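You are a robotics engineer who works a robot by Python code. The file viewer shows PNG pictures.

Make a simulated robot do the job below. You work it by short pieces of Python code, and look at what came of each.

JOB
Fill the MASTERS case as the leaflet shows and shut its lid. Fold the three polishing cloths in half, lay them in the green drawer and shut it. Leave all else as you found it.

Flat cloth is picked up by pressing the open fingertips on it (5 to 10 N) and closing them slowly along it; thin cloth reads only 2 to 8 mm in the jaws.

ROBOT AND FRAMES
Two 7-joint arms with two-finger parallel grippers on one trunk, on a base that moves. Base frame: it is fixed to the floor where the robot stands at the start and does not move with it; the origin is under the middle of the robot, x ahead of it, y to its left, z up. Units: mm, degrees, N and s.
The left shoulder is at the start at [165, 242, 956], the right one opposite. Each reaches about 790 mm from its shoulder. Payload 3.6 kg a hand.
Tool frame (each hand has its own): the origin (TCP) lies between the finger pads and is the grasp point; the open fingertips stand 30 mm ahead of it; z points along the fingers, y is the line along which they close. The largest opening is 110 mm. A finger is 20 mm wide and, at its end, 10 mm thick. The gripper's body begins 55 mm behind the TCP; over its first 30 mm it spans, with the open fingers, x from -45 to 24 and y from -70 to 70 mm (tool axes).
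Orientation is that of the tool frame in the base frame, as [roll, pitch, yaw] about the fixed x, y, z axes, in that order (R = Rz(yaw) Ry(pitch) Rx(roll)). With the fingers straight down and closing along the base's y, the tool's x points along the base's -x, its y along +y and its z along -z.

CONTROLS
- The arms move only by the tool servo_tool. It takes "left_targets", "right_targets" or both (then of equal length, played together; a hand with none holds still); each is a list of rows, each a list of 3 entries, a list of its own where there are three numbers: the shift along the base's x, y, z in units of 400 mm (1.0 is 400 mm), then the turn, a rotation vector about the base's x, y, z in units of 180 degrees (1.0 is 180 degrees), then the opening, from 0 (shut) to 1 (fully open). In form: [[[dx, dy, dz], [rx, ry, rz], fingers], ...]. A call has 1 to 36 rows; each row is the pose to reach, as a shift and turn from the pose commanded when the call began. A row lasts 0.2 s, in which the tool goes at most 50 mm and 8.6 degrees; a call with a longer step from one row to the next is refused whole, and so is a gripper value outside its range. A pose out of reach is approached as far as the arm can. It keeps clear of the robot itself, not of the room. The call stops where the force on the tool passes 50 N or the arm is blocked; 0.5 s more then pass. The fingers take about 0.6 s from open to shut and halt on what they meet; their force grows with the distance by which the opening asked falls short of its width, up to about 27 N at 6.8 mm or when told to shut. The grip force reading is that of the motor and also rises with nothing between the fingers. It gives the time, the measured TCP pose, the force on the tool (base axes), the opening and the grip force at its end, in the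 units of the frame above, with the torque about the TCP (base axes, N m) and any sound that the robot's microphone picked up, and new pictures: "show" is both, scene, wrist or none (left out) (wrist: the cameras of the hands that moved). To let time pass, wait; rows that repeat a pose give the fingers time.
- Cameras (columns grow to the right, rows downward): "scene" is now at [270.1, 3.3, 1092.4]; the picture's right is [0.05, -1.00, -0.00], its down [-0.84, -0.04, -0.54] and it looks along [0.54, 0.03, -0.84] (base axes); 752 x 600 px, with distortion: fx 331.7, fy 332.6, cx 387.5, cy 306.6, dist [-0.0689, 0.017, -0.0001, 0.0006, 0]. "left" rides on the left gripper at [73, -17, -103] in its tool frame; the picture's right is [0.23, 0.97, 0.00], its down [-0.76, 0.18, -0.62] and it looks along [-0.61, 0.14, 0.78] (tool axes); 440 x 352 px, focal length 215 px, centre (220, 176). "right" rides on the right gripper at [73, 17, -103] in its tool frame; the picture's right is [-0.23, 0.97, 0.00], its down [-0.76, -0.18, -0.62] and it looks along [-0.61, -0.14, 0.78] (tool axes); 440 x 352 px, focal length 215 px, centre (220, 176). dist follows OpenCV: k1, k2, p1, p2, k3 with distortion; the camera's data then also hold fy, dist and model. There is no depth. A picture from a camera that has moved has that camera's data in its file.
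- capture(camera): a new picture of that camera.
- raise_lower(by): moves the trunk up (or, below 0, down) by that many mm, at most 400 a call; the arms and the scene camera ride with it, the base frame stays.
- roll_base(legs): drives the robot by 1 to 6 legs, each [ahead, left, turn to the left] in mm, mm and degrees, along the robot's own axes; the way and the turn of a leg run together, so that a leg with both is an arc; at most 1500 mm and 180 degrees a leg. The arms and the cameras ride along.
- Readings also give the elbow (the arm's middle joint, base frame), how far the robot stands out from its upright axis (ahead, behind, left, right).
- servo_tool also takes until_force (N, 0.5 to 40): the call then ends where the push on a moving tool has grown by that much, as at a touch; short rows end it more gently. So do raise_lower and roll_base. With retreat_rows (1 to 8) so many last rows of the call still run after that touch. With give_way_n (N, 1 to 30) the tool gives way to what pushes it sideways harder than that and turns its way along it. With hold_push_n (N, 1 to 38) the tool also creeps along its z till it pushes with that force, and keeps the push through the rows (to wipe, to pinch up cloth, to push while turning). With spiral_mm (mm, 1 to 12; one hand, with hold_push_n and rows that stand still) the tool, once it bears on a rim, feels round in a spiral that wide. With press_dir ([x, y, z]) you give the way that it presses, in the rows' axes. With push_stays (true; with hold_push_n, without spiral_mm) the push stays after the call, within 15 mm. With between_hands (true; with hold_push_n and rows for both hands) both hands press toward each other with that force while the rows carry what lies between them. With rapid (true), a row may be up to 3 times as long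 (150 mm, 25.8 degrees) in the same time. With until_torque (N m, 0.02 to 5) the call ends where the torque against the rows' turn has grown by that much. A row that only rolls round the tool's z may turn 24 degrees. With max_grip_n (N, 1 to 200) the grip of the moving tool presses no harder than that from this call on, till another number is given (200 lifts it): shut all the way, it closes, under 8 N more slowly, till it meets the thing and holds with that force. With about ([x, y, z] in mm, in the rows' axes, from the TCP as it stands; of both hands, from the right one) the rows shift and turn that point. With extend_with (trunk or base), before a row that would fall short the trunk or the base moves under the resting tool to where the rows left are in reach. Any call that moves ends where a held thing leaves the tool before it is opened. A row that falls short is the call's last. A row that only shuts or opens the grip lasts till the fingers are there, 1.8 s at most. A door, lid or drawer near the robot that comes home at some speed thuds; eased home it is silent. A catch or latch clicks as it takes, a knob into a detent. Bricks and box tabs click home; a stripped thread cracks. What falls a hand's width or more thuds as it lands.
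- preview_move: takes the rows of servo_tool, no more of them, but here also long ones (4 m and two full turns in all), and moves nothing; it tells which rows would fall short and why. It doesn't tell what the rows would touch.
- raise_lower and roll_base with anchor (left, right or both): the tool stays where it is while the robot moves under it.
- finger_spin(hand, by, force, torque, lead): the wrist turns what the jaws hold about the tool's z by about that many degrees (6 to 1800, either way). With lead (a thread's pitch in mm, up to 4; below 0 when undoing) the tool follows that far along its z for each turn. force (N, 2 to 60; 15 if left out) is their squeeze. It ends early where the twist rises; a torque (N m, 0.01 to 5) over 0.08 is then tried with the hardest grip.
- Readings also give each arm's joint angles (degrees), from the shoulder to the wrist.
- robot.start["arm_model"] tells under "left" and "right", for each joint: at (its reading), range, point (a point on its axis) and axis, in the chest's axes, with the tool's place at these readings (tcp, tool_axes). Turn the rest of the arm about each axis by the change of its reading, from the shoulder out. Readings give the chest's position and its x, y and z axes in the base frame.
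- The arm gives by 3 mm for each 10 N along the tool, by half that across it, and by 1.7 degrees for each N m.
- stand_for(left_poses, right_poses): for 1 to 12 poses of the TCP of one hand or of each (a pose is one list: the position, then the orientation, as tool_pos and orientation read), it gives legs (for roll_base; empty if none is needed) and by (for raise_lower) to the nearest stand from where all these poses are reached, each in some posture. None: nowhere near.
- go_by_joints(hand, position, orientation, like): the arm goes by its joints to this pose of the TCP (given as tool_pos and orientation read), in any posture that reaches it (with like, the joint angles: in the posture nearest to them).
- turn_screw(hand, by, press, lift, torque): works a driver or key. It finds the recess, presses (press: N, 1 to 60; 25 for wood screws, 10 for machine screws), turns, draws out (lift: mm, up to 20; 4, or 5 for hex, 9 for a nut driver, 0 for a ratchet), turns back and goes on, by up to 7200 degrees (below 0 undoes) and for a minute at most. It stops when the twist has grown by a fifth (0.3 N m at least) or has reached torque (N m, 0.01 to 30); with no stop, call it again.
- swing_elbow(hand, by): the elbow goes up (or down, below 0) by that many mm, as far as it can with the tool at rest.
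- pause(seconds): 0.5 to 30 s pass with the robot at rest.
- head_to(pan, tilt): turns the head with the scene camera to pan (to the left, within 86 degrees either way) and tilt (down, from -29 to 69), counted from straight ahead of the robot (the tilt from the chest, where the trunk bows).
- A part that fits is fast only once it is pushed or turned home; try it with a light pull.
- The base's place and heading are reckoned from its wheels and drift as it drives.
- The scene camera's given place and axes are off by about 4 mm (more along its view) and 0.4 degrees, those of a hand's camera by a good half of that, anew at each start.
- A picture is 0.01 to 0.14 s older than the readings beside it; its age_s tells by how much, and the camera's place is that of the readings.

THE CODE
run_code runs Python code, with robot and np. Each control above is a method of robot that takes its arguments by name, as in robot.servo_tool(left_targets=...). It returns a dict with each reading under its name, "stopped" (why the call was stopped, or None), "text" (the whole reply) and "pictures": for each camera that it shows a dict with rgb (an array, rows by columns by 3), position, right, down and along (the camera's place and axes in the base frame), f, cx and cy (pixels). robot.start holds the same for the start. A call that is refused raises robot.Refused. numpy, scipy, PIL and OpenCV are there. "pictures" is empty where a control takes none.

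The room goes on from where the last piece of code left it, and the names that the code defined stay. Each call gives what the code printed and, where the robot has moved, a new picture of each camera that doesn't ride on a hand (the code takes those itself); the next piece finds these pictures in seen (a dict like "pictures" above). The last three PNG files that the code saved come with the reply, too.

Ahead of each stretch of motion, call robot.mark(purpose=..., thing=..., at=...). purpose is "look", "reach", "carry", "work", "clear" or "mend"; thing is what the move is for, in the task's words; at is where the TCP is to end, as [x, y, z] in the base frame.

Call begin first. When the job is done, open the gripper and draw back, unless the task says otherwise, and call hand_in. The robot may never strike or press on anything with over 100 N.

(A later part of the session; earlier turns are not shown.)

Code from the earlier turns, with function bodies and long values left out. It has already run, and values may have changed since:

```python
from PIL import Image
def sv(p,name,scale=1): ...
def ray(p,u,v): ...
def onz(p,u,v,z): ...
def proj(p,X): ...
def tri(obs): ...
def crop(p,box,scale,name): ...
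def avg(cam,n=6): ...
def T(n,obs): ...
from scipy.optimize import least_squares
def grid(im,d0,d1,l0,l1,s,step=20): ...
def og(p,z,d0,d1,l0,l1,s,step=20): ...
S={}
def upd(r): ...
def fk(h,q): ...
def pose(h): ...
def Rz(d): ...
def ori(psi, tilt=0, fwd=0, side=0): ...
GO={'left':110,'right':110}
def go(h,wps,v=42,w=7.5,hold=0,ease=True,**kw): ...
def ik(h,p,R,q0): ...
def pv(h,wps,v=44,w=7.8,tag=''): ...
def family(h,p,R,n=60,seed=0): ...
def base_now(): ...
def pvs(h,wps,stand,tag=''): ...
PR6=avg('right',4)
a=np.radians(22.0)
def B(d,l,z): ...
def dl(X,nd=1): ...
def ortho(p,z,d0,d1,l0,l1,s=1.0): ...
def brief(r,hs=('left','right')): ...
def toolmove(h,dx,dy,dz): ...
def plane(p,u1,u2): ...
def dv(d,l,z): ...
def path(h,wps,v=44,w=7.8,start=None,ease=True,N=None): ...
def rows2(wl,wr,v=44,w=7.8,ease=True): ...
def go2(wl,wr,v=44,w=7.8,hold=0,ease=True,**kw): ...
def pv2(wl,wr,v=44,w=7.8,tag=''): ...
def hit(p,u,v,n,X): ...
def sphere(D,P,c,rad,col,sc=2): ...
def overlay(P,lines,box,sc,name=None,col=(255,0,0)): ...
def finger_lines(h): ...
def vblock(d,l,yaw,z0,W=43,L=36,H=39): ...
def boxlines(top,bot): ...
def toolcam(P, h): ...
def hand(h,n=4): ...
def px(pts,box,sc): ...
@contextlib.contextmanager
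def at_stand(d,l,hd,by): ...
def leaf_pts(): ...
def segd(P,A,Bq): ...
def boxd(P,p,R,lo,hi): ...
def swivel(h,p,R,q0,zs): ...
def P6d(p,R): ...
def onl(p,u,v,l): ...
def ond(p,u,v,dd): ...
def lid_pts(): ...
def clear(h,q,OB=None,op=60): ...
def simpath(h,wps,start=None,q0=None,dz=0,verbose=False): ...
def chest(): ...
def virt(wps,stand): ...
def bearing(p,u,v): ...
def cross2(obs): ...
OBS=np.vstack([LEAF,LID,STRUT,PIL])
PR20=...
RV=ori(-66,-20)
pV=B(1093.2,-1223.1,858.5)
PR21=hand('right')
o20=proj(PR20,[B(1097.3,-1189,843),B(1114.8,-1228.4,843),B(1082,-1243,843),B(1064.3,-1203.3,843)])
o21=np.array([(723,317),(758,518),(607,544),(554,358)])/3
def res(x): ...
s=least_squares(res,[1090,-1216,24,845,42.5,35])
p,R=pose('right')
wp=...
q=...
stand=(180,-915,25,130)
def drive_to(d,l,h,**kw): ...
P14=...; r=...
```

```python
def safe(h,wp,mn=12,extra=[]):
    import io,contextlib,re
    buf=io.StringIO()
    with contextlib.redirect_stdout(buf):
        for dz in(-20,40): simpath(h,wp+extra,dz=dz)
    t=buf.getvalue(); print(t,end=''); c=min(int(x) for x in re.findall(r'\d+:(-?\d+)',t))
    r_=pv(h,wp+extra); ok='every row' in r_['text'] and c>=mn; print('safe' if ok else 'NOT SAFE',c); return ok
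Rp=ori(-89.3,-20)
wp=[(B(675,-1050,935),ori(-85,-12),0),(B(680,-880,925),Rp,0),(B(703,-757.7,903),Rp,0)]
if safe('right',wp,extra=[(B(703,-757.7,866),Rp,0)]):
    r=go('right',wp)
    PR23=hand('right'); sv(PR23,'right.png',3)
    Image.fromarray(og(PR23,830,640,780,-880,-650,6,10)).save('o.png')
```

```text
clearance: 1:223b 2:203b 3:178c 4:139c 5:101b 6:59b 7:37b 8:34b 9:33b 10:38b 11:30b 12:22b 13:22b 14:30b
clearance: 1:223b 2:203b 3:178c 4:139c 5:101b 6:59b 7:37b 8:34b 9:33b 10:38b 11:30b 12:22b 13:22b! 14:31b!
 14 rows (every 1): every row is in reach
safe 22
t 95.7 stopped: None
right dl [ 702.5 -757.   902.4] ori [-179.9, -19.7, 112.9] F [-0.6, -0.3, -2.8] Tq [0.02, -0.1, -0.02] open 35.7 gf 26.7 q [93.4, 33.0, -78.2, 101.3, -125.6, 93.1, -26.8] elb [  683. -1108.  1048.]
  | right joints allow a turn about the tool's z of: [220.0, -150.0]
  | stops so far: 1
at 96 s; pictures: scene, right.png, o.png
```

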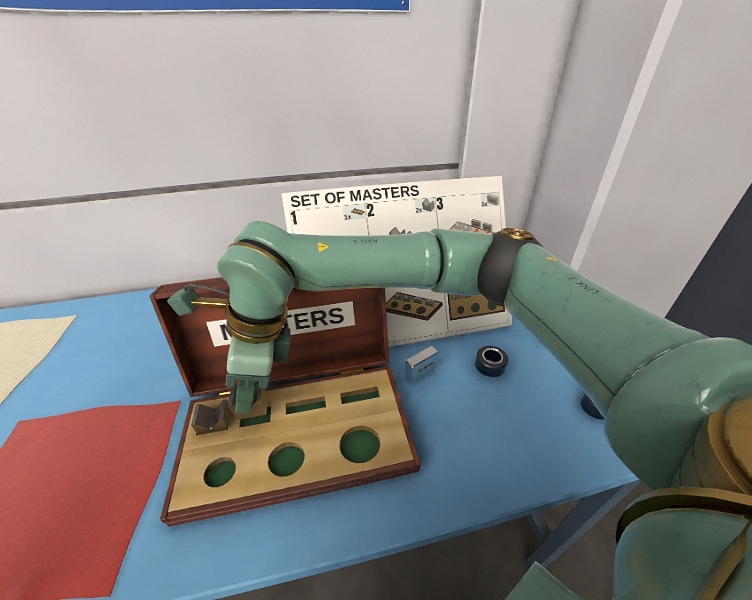

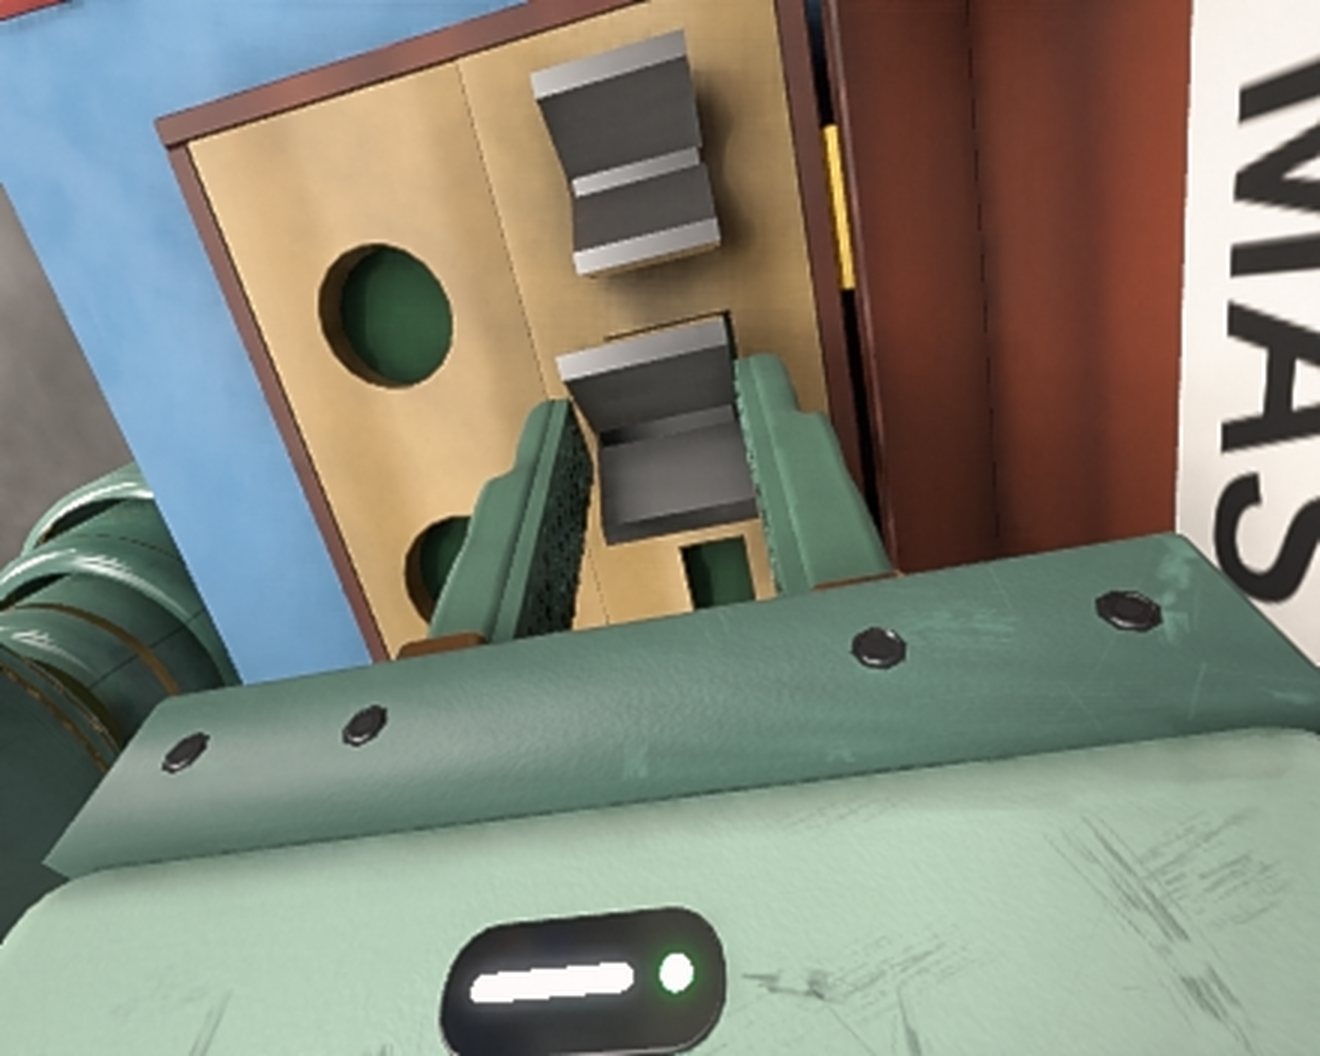

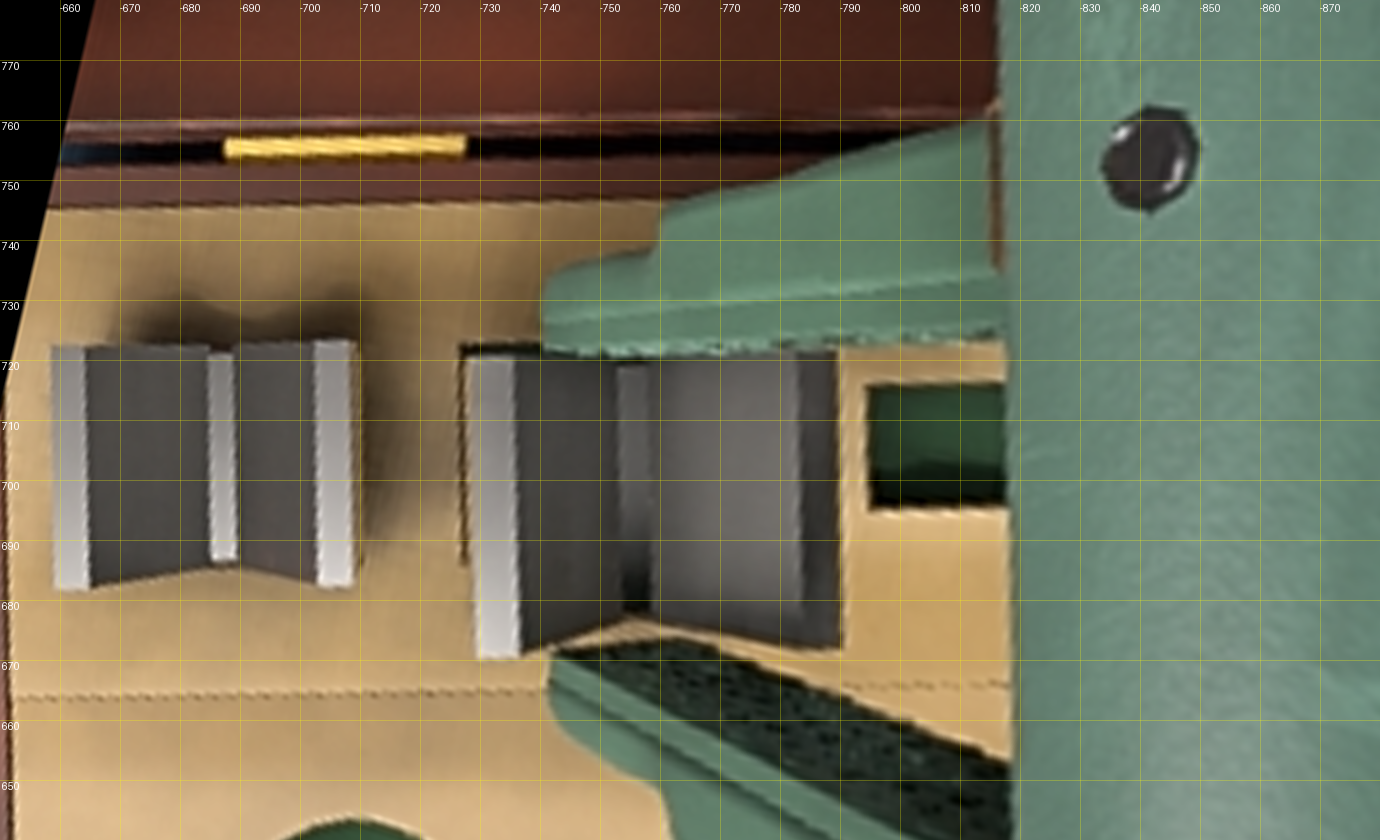

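```python
cam=dl(PR23['position']); print(cam)
blk=cam[:2]+0.704*(np.array([696.1,-759.3])-cam[:2]); zt=cam[2]-0.704*(cam[2]-830); print(blk,zt)
dd=np.array([704.7,-749.6])-blk; print(dd)
p,R=pose('right'); z_h=p[2]; gap=zt-33.5-830; print('gap',gap)
r=go('right',[(p+dv(*dd,-(gap-5)),Rz(-0.4)*R,0)],v=20)
p1,R1=pose('right')
r=go('right',[(p1+dv(0,0,-21),R1,0)],v=3.5,ease=False,until_force=6)
print('sunk',z_h-pose('right')[0][2],'expected',gap+11.7)
PR24=hand('right'); crop(PR24,(120,55,310,205),7,'c.png')
```

```text
[ 718.5 -722.9 1023.5]
[ 702.7304 -748.5256] 887.2760000000001
[ 1.9696 -1.0744]
gap 23.776000000000067
t 96.3 stopped: None
right dl [ 704.4 -758.6  884.1] ori [180.0, -20.1, 112.4] F [-0.4, 0.0, -2.8] Tq [-0.02, -0.06, -0.02] open 35.7 gf 27.1 q [91.1, 33.5, -78.6, 101.3, -126.8, 90.6, -26.0] elb [  682. -1112.  1037.]
  | right joints allow a turn about the tool's z of: [220.0, -150.0]
  | stops so far: 1
t 97.4 stopped: stopped in row 3 (right hand): the force on the tool changed by as much as was asked; the commanded pose now lies on the row's line, as far along as the tool got
right dl [ 705.2 -758.7  881.5] ori [179.9, -20.1, 112.4] F [-0.9, 0.2, -1.5] Tq [0.02, -0.06, -0.02] open 35.7 gf 26.9 q [90.9, 33.6, -78.7, 101.2, -126.9, 90.4, -26.0] elb [  681. -1113.  1036.]
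  | right joints allow a turn about the tool's z of: [220.0, -150.0]
  | stops so far: 1
  | stopped in row 3 (right hand): the force on the tool changed by as much as was asked; the commanded pose now lies on the row's line, as far along as the tool got
sunk 20.899999999999977 expected 35.47600000000007
at 97 s; pictures: scene, c.png
```

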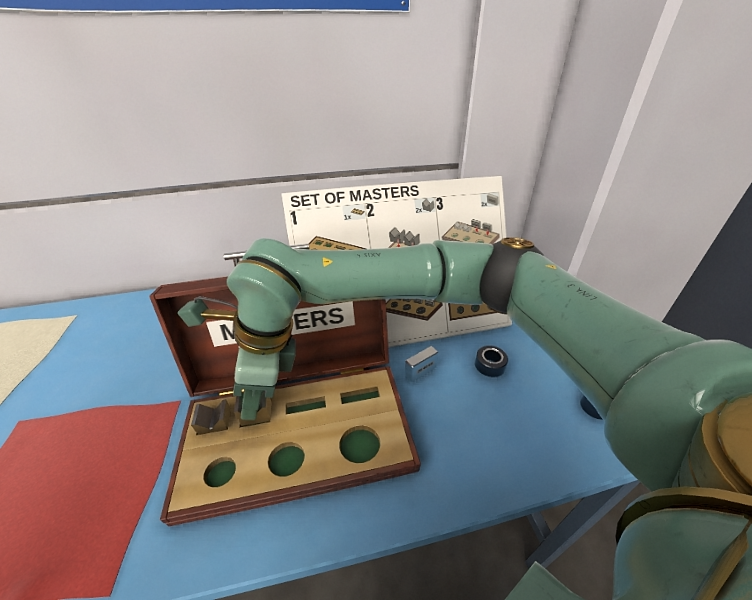

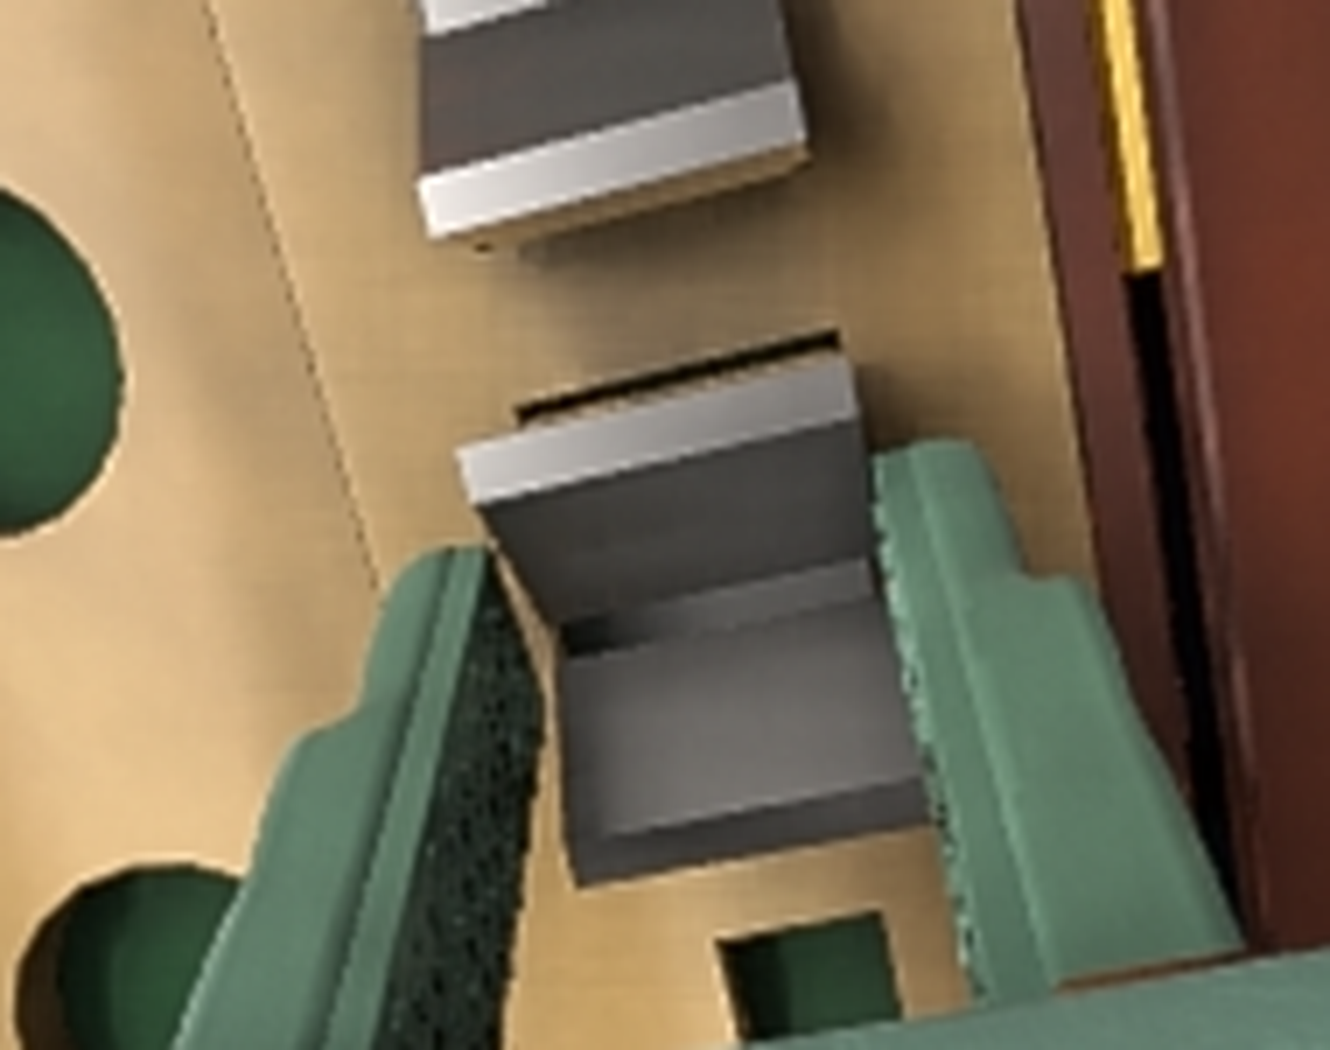

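```python
Image.fromarray(og(PR24,830,670,740,-810,-700,12,5)).save('o.png'); print(dl(PR24['position']))
```

```text
[ 721.4 -725.9 1003.2]
at 97 s; pictures: o.png
```

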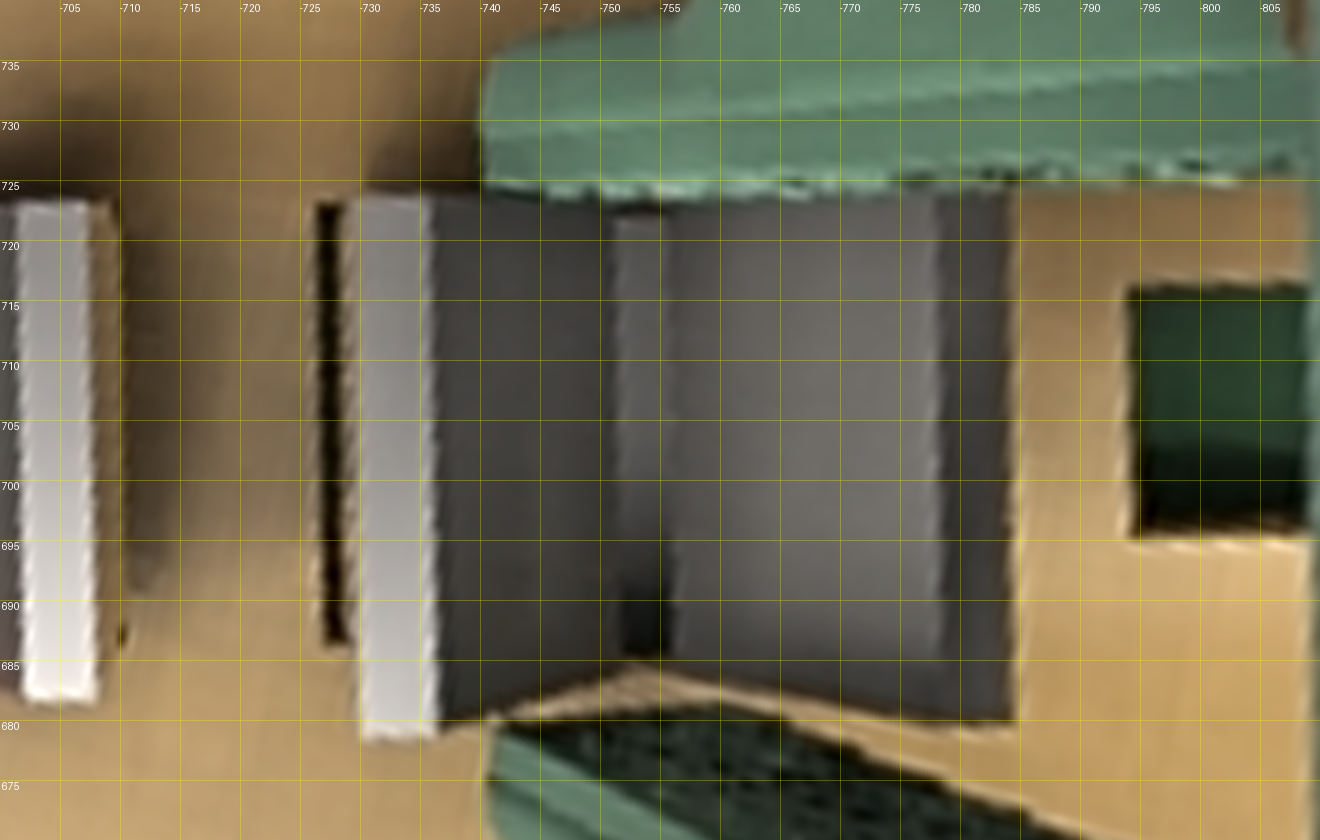

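```python
p,R=pose('right')
rows=[[(dv(-1.0,1.1,0.3)/400).tolist(),[0,0,0],0.0]]+[[(dv(-1.0,1.1,-3.2*k)/400).tolist(),[0,0,0],0.0] for k in range(1,7)]
r=upd(robot.servo_tool(right_targets=rows,until_force=6)); brief(r,('right',))
print('sunk',z_h-pose('right')[0][2])
PR24=hand('right'); Image.fromarray(og(PR24,830,670,740,-810,-650,8,5)).save('o.png'); print(dl(PR24['position']))
```

```text
t 99.3 stopped: stopped in row 7 (right hand): the force on the tool changed by as much as was asked; the commanded pose now lies on the row's line, as far along as the tool got
right dl [ 704.3 -757.8  870.1] ori [179.9, -20.2, 112.5] F [-1.2, 1.1, -2.6] Tq [0.02, -0.09, -0.01] open 35.7 gf 26.9 q [89.6, 33.4, -79.2, 101.0, -127.6, 89.1, -25.7] elb [  680. -1112.  1029.]
  | right joints allow a turn about the tool's z of: [220.0, -150.0]
  | stops so far: 1
  | stopped in row 7 (right hand): the force on the tool changed by as much as was asked; the commanded pose now lies on the row's line, as far along as the tool got
sunk 32.299999999999955
[ 720.5 -724.9  991.5]
at 99 s; pictures: scene, o.png
```

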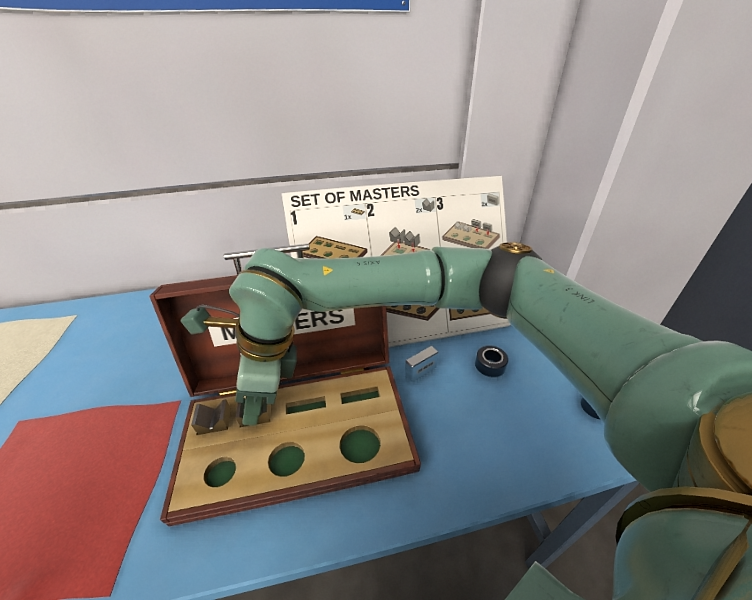

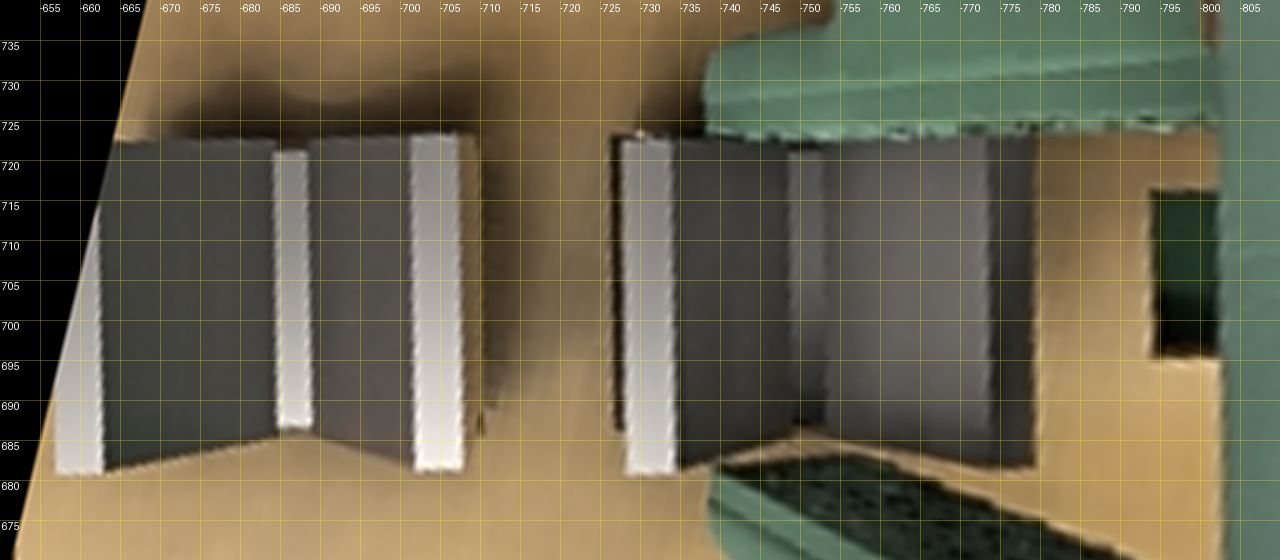

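```python
Image.fromarray(np.hstack([og(p,843,700,800,-1080,-960,6,10) for p in (P14,PR6)])).save('o.png')
P15=avg('scene',3); crop(P15,(170,280,330,440),6,'c.png')
def static(h,p,R,op=30,dz=0):
    q=swivel(h,p,R,np.array([100,60,-85,100,-120,100,-80.]),[1060+dz])[0]; c=clear(h,q[0],op=op); return q[1],{k:v for k,v in c.items() if v<45}
for t in(0,-6,-12,-20):
    R=ori(-70,t); print(t,'pick',static('right',B(752,-1029,830)-R.apply([0,0,28]),R,40),end=' ')
    R=ori(-89,t); print('G1',static('right',B(705,-824,838)-R.apply([0,0,28]),R),'G2',static('right',B(706.5,-910,838)-R.apply([0,0,28]),R),end=' ')
    R=ori(-144.5,t); print('far',static('right',B(895,-1317,830)-R.apply([0,0,28]),R,40))
```

```text
0 pick (np.float64(0.0), {'fore': 41, 'wrist': 23, 'neck': 18, 'body': 3, 'cam': 21, 'fing': 29}) G1 (np.float64(0.0), {'wrist': 43, 'neck': 43, 'body': 32, 'fing': 18}) G2 (np.float64(0.0), {'wrist': 39, 'neck': 42, 'body': 16, 'fing': 17}) far (np.float64(0.0), {'wrist': 35, 'neck': 32, 'body': 5, 'cam': 39, 'fing': 37})
-6 pick (np.float64(0.0), {'wrist': 37, 'neck': 30, 'body': 19, 'cam': 6, 'fing': 32}) G1 (np.float64(0.0), {'body': 34, 'fing': 21}) G2 (np.float64(0.0), {'wrist': 38, 'neck': 40, 'body': 5, 'cam': 43, 'fing': 15}) far (np.float64(0.0), {'neck': 43, 'body': 15, 'cam': 37, 'fing': 43})
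-12 pick (np.float64(0.0), {'neck': 36, 'body': 19, 'cam': 7, 'fing': 28}) G1 (np.float64(0.0), {'wrist': 40, 'body': 33, 'fing': 24}) G2 (np.float64(0.0), {'wrist': 35, 'neck': 36, 'body': 0, 'cam': 42, 'fing': 14}) far (np.float64(0.0), {'body': 24, 'cam': 39})
-20 pick (np.float64(0.0), {'body': 24, 'cam': 10, 'fing': 33}) G1 (np.float64(0.0), {'wrist': 33, 'neck': 39, 'body': 25, 'cam': 38, 'fing': 13}) G2 (np.float64(0.0), {'wrist': 34, 'neck': 30, 'body': 0, 'cam': 40, 'fing': 13}) far (np.float64(0.0), {'body': 30})
at 99 s; pictures: o.png, c.png
```

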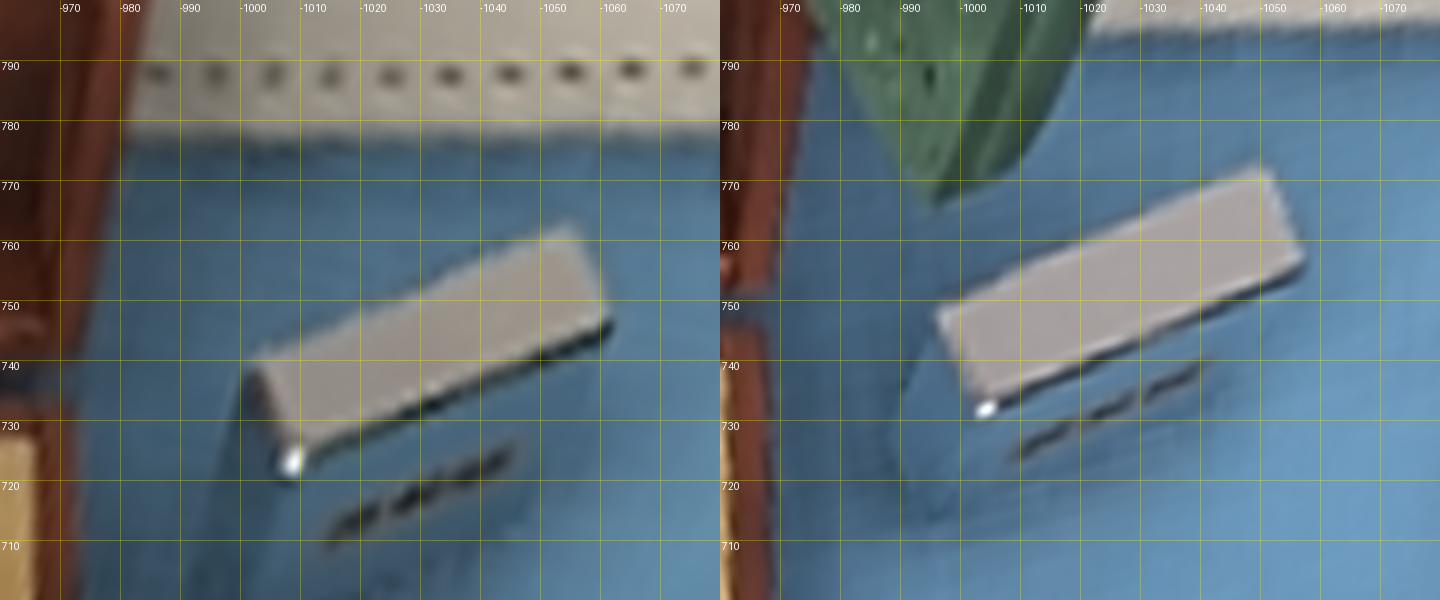

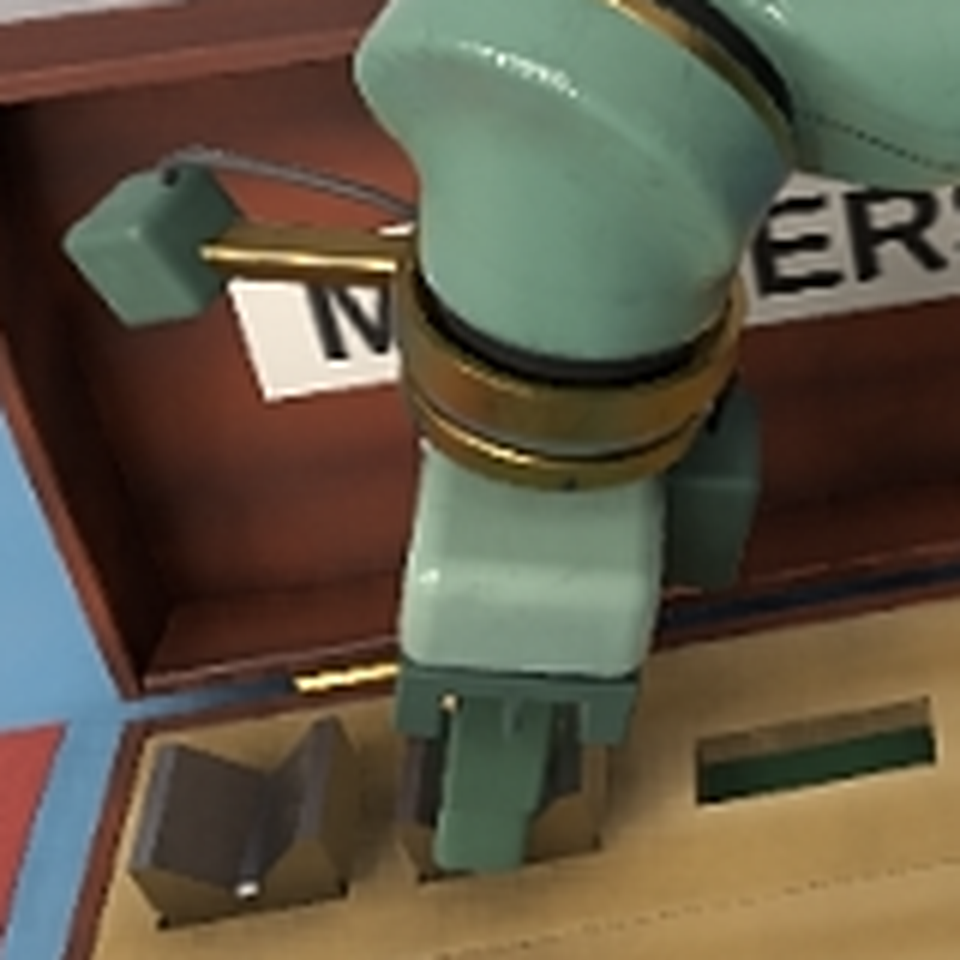

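```python
def clear(h,q,OB=None,op=60):
    OB=OBS if OB is None else OB
    p,R,pts=fk(h,q); sy=1 if h=='right' else -1; yb=max(64,op/2+16)
    c={'fore':(segd(OB,pts[3],pts[5])-39).min(),'wrist':(np.linalg.norm(OB-pts[5],axis=1)-57).min(),'neck':(segd(OB,pts[5],p-125*R[:,2])-40).min(),
       'body':min(boxd(OB,p,R,(-25,-yb,-105),(25,yb,-55)).min(),boxd(OB,p,R,(-46,-30,-108),(0,30,-55)).min()),'cam':(np.linalg.norm(OB-(p+R@[79,17*sy,-111]),axis=1)-23).min(),'elb':(np.linalg.norm(OB-pts[3],axis=1)-60).min(),
       'fing':boxd(OB,p,R,(-12,-op/2-18,-55),(12,op/2+18,30)).min()}
    return {k:int(v) for k,v in c.items()}
for t in(-10,-16):
    R=ori(-67,t); print(t,'pick',static('right',B(755.5,-1030,830)-R.apply([0,0,28]),R,40),end=' ')
    R=ori(-89,t); print('G2',static('right',B(706.5,-910,838)-R.apply([0,0,28]),R),end=' ')
    R=ori(-144.5,t); print('far',static('right',B(895,-1317,830)-R.apply([0,0,28]),R,40))
RG=ori(-67,-14); pG=B(755.5,-1030,830)-RG.apply([0,0,28])
p,R=pose('right'); GO['right']=44
wp=[(p+dv(-1,0,35),R,44),(B(680,-860,930),ori(-80,-16),44),(B(690,-990,925),ori(-70,-14),42),(pG+dv(0,-5,45),RG,40)]
if safe('right',wp,mn=8,extra=[(pG,RG,36)]):
    robot.mark(purpose='reach',thing='gauge block',at=pG.round().tolist())
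    rows=[[(dv(0,0,-1.5)/400).tolist(),[0,0,0],44/110]]+path('right',wp)
    r=upd(robot.servo_tool(right_targets=rows)); GO['right']=40; brief(r,('right',))
    PR25=hand('right'); sv(PR25,'right.png',3); print(dl(PR25['position']))
    Image.fromarray(og(PR25,843,710,800,-1080,-980,10,5)).save('o.png')
```

```text
-10 pick (np.float64(0.0), {'body': 24, 'cam': 12, 'fing': 31}) G2 (np.float64(0.0), {'wrist': 40, 'neck': 44, 'body': 19, 'fing': 16}) far (np.float64(0.0), {'body': 18, 'cam': 35, 'fing': 38})
-16 pick (np.float64(0.0), {'body': 33, 'cam': 11, 'fing': 31}) G2 (np.float64(0.0), {'wrist': 34, 'neck': 37, 'body': 5, 'cam': 42, 'fing': 10}) far (np.float64(0.0), {'body': 31})
clearance: 1:25b 2:26b 3:34b 4:40b 5:42b 6:36b 7:32b 8:16b 9:29b 10:15c 11:10c
clearance: 1:25b 2:26b 3:34b 4:40b 5:42b 6:36b 7:32b 8:16b 9:29b 10:15c 11:10c
 11 rows (every 1): every row is in reach
safe 10
t 102.4 stopped: None
right dl [  758.  -1040.7   902.8] ori [180.0, -13.9, 134.7] F [-0.5, -0.2, 0.7] Tq [0.03, -0.07, -0.02] open 40.9 gf 0.0 q [95.3, 74.7, -80.8, 107.7, -111.6, 100.7, -86.5] elb [  597. -1311.  1080.]
  | right joints allow a turn about the tool's z of: [260.0, -80.0]
  | stops so far: 1
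[ 755.8 -992.1 1019.7]
at 102 s; pictures: scene, right.png, o.png
```

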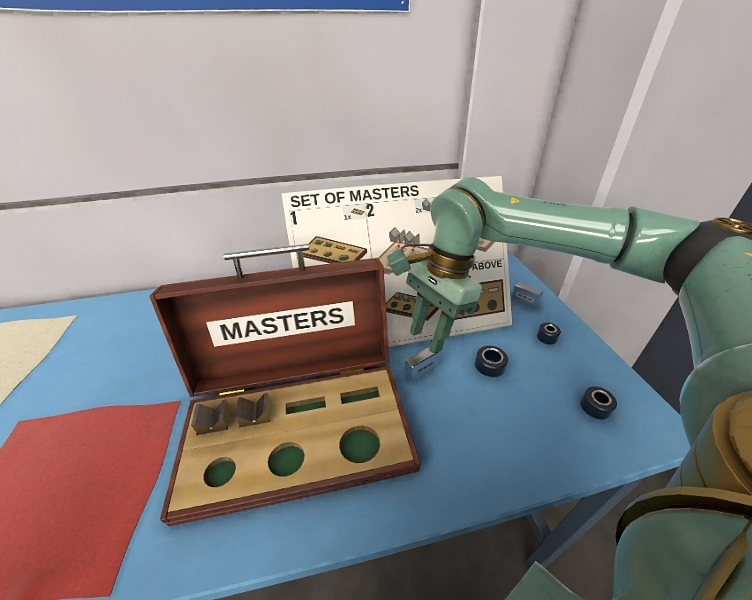

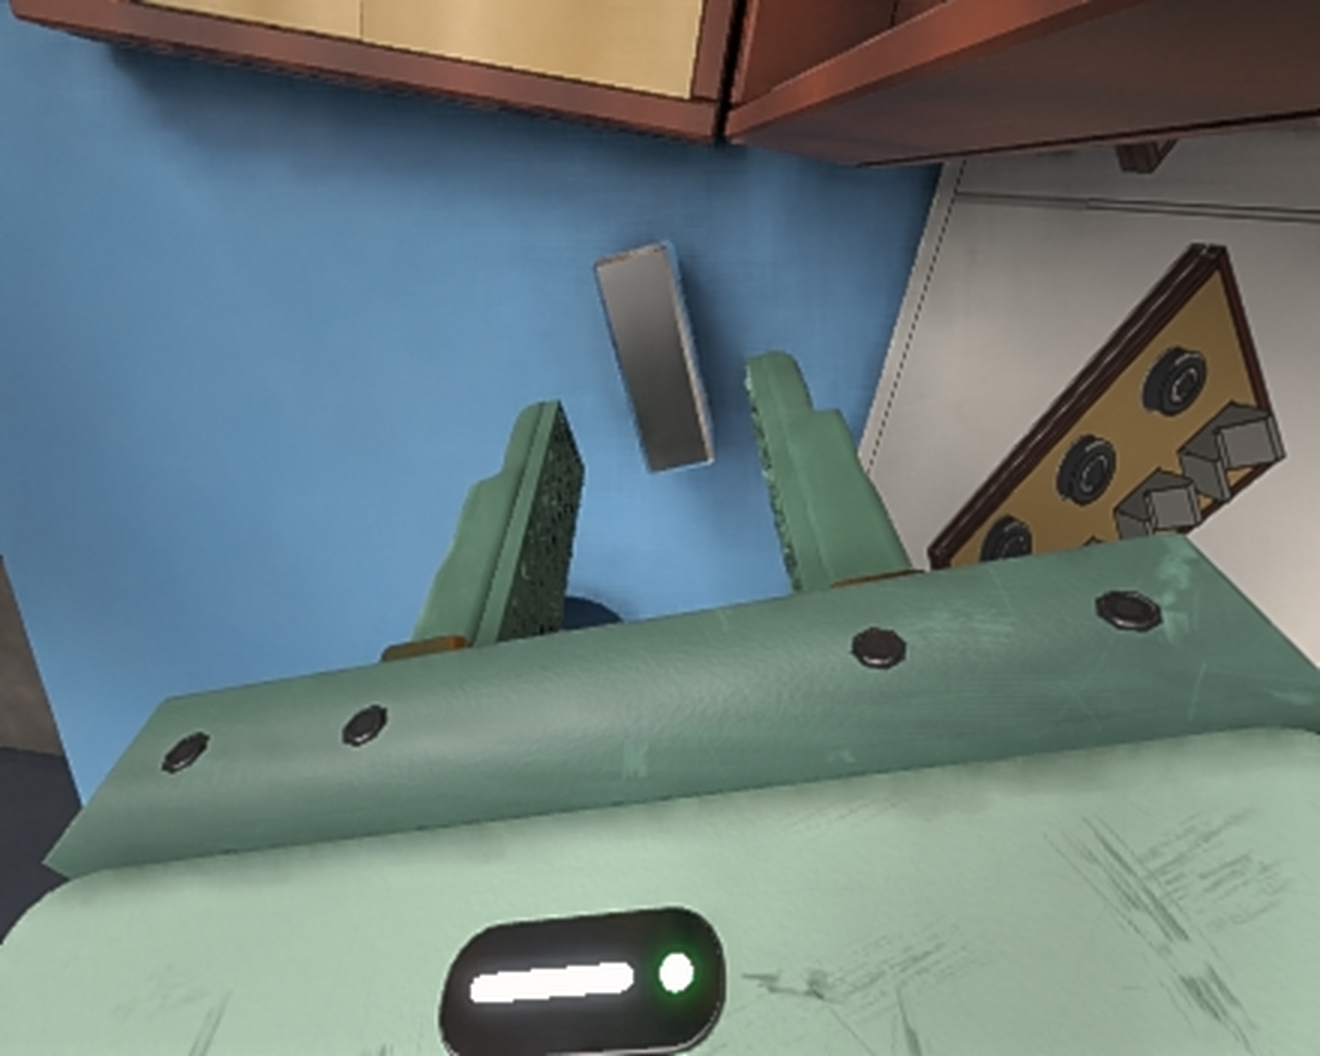

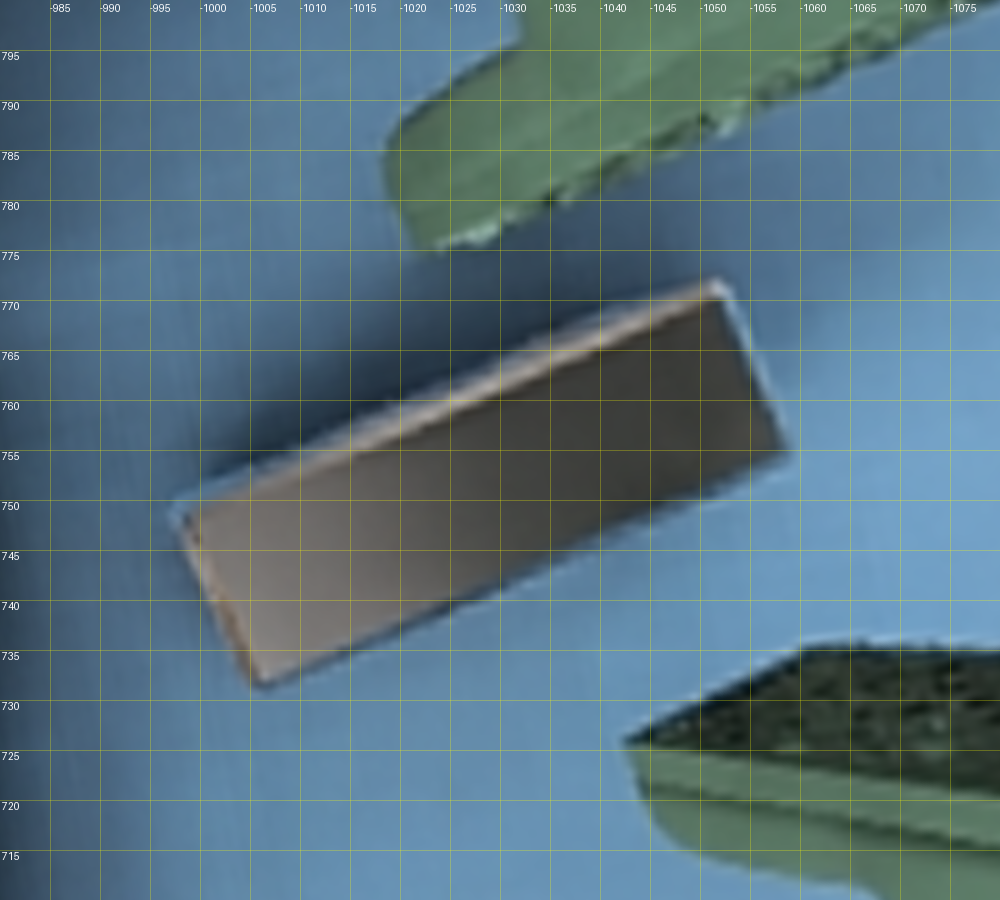

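```python
RG=ori(-66.7,-14); pG=B(751.9,-1029.2,825)-RG.apply([0,0,30])
r=go('right',[(pG+dv(0,0,10),RG,34),(pG,RG,32),(pG,RG,0)],v=20)
if r['stopped'] is None and 16<S['right_opening']<24:
    PR26=hand('right',2)
    Rp=ori(-89.1,-14); pP=B(705.5,-824.5,865)-Rp.apply([0,0,30])
    wp=[(pG+dv(-18,-6,45),RG,0),(B(688,-995,915),ori(-80,-14),0),(B(685,-900,912),Rp,0),(pP,Rp,0)]
    if safe('right',wp,mn=8,extra=[(pP+dv(0,0,-28),Rp,0)]):
        robot.mark(purpose='carry',thing='gauge block',at=(pP+dv(0,0,-27)).round().tolist())
        r=go('right',wp)
        PR27=hand('right'); sv(PR27,'right.png',3); print(dl(PR27['position']))
        Image.fromarray(og(PR27,830,660,750,-900,-760,10,5)).save('o.png')
```

```text
t 104.5 stopped: None
right dl [  755.1 -1035.5   853.6] ori [-179.8, -13.7, 135.5] F [0.8, -0.8, 0.6] Tq [0.01, -0.1, -0.04] open 19.8 gf 27.3 q [89.1, 73.4, -82.3, 107.4, -112.0, 92.5, -84.1] elb [  600. -1307.  1066.]
  | right joints allow a turn about the tool's z of: [260.0, -90.0]
  | stops so far: 1
clearance: 1:24c 2:33b 3:27b 4:36b 5:35b 6:41b 7:29b 8:26b 9:32f
clearance: 1:24c 2:33b 3:27b 4:36b 5:35b 6:41b 7:29b 8:26b 9:32f
 9 rows (every 1): every row is in reach
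safe 24
t 107.1 stopped: None
right dl [ 705.7 -831.6  893.9] ori [-179.9, -14.0, 112.9] F [-0.3, -0.1, -2.8] Tq [-0.02, -0.06, -0.01] open 19.8 gf 26.6 q [94.8, 43.7, -81.1, 109.3, -124.4, 96.7, -30.4] elb [  676. -1165.  1059.]
  | right joints allow a turn about the tool's z of: [230.0, -150.0]
  | stops so far: 1
[ 721.5 -785.7 1011.2]
at 107 s; pictures: scene, right.png, o.png
```

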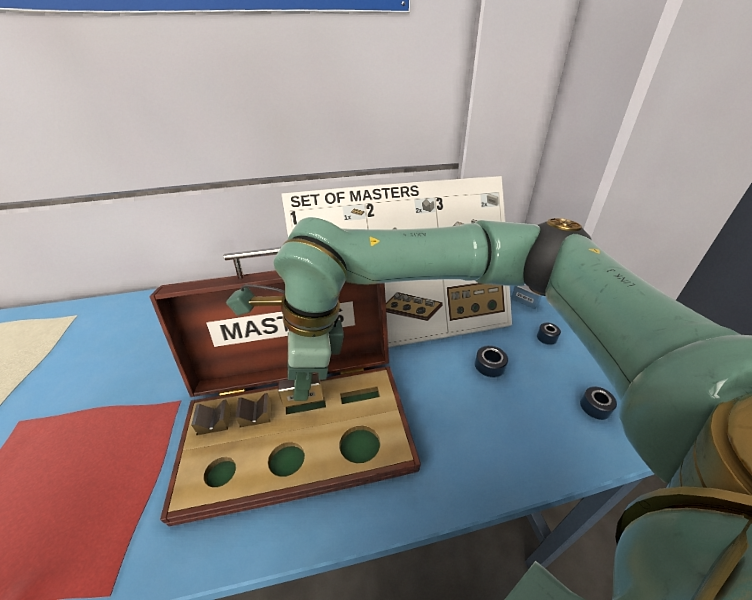

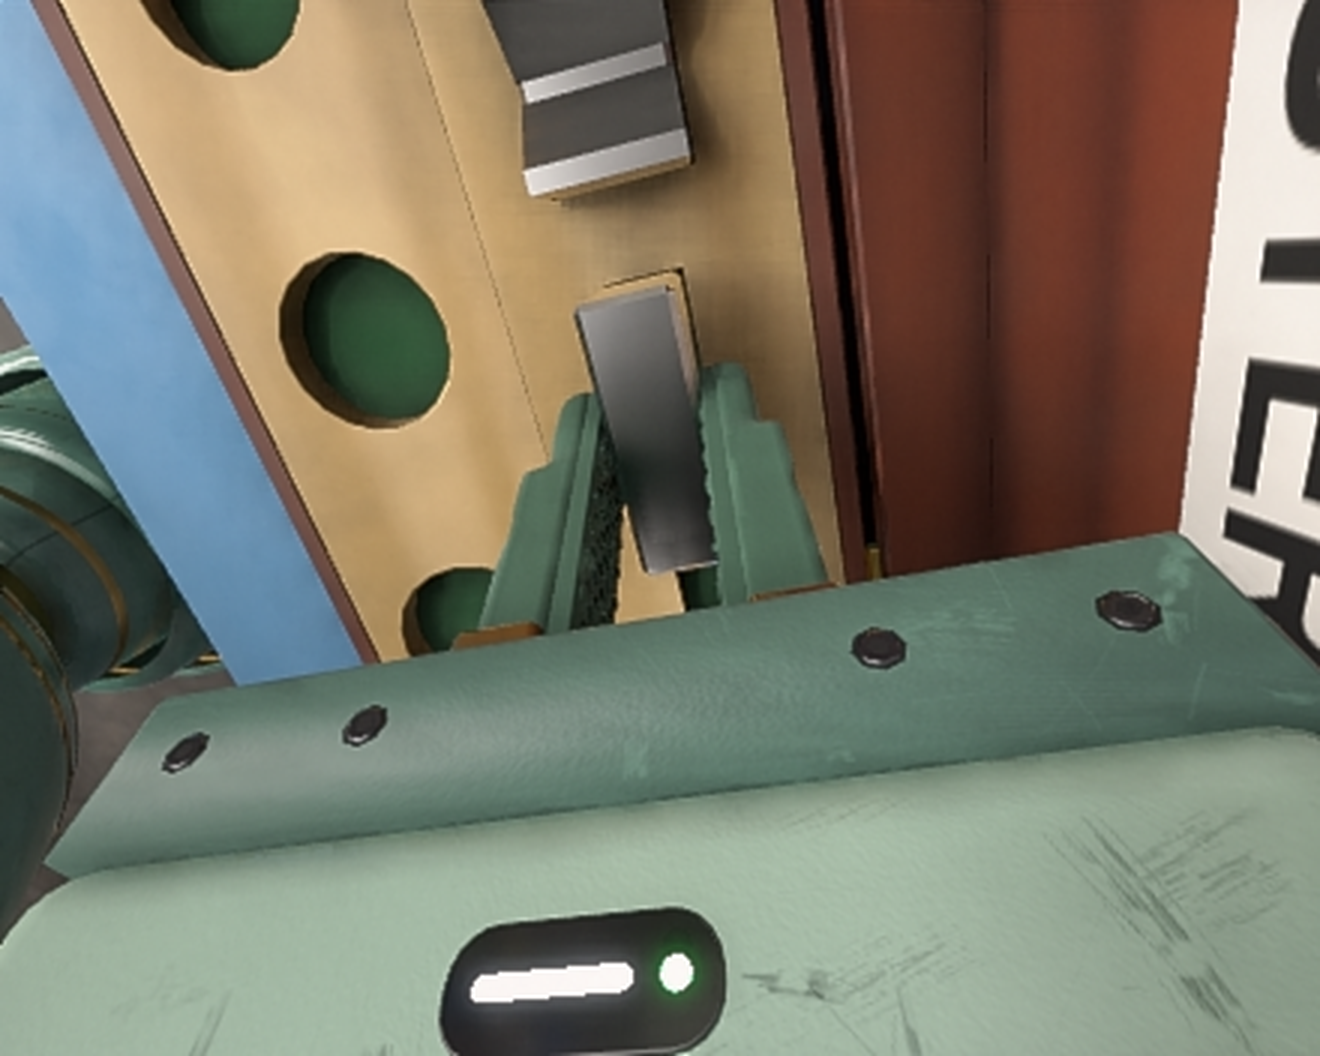

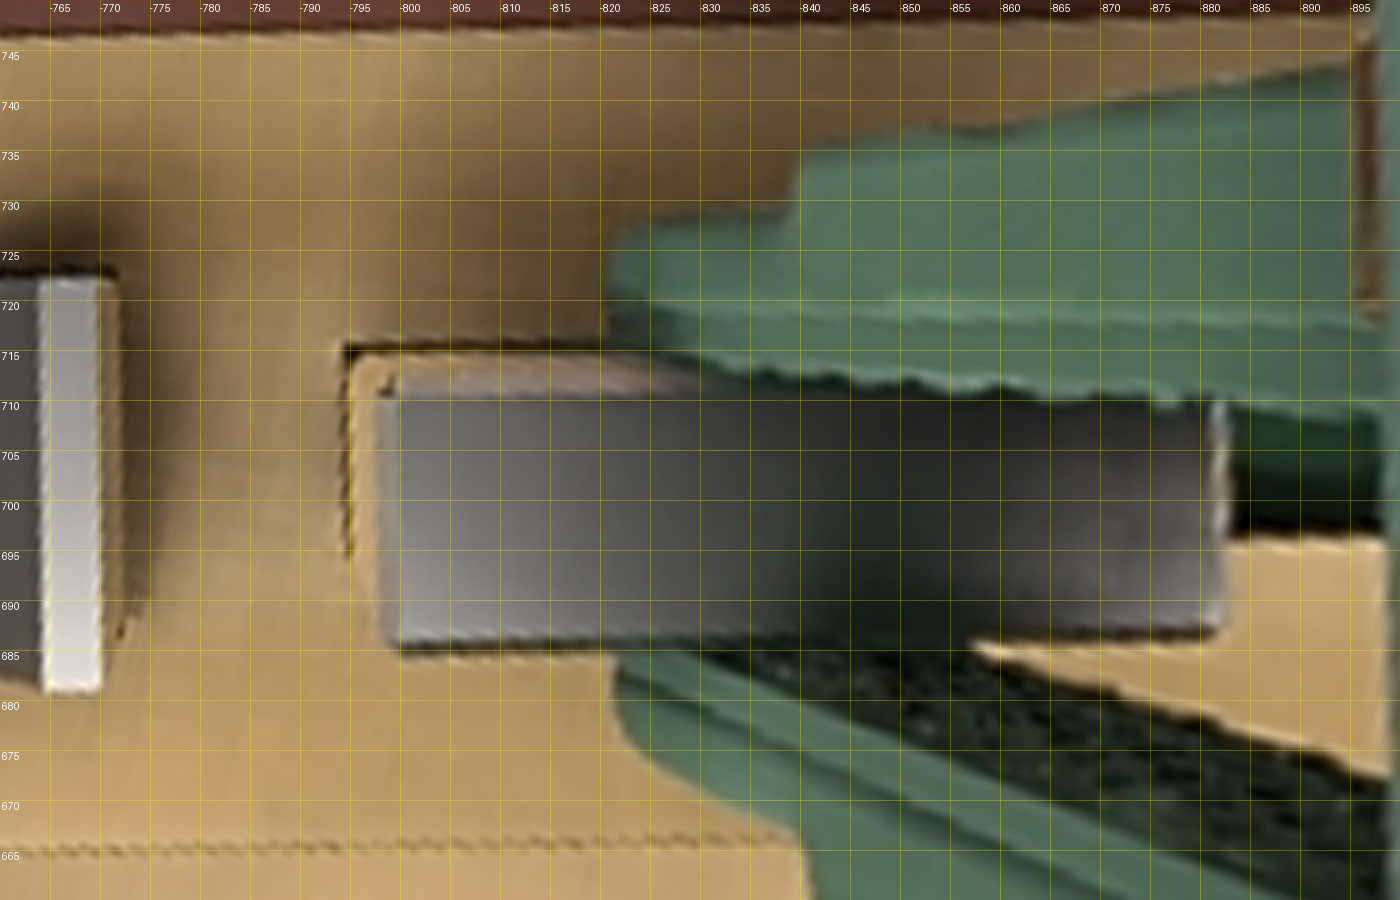

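```python
def insert(h,dd,gap,dyaw=0,F=11,depth=11.7,pre=4):
    p,R=pose(h); z0=p[2]; rv=[0,0,dyaw/180]; rows=[]
    n1=max(1,int(np.ceil((gap-pre)/5)))
    for k in range(1,n1+1):
        f=min(1,2*k/n1); rows.append([(dv(dd[0]*f,dd[1]*f,-(gap-pre)*k/n1)/400).tolist(),[0,0,rv[2]*f],0.0])
    for k in range(1,8): rows.append([(dv(*dd,-(gap-pre)-(pre+depth+7)*k/7)/400).tolist(),rv,0.0])
    r=upd(robot.servo_tool(**{h+'_targets':rows},until_force=F)); brief(r,(h,))
    print('sunk %.1f rim at %.1f floor at %.1f'%(z0-pose(h)[0][2],gap,gap+depth)); return z0-pose(h)[0][2]
sk=insert('right',(-0.3,-0.9),16)
PR28=hand('right'); Image.fromarray(og(PR28,830,660,750,-900,-760,10,5)).save('o.png'); print(dl(PR28['position']))
```

```text
t 109.8 stopped: stopped in row 10 (right hand): the force on the tool changed by as much as was asked; the commanded pose now lies on the row's line, as far along as the tool got
right dl [ 705.1 -833.1  865.2] ori [179.6, -14.1, 113.0] F [0.1, -0.3, -0.3] Tq [0.08, -0.02, -0.01] open 19.8 gf 26.5 q [91.4, 43.9, -82.2, 109.3, -126.7, 93.3, -29.2] elb [  673. -1168.  1044.]
  | right joints allow a turn about the tool's z of: [230.0, -150.0]
  | stops so far: 1
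  | stopped in row 10 (right hand): the force on the tool changed by as much as was asked; the commanded pose now lies on the row's line, as far along as the tool got
sunk 28.7 rim at 16.0 floor at 27.7
[ 720.3 -787.2  982.8]
at 110 s; pictures: scene, o.png
```

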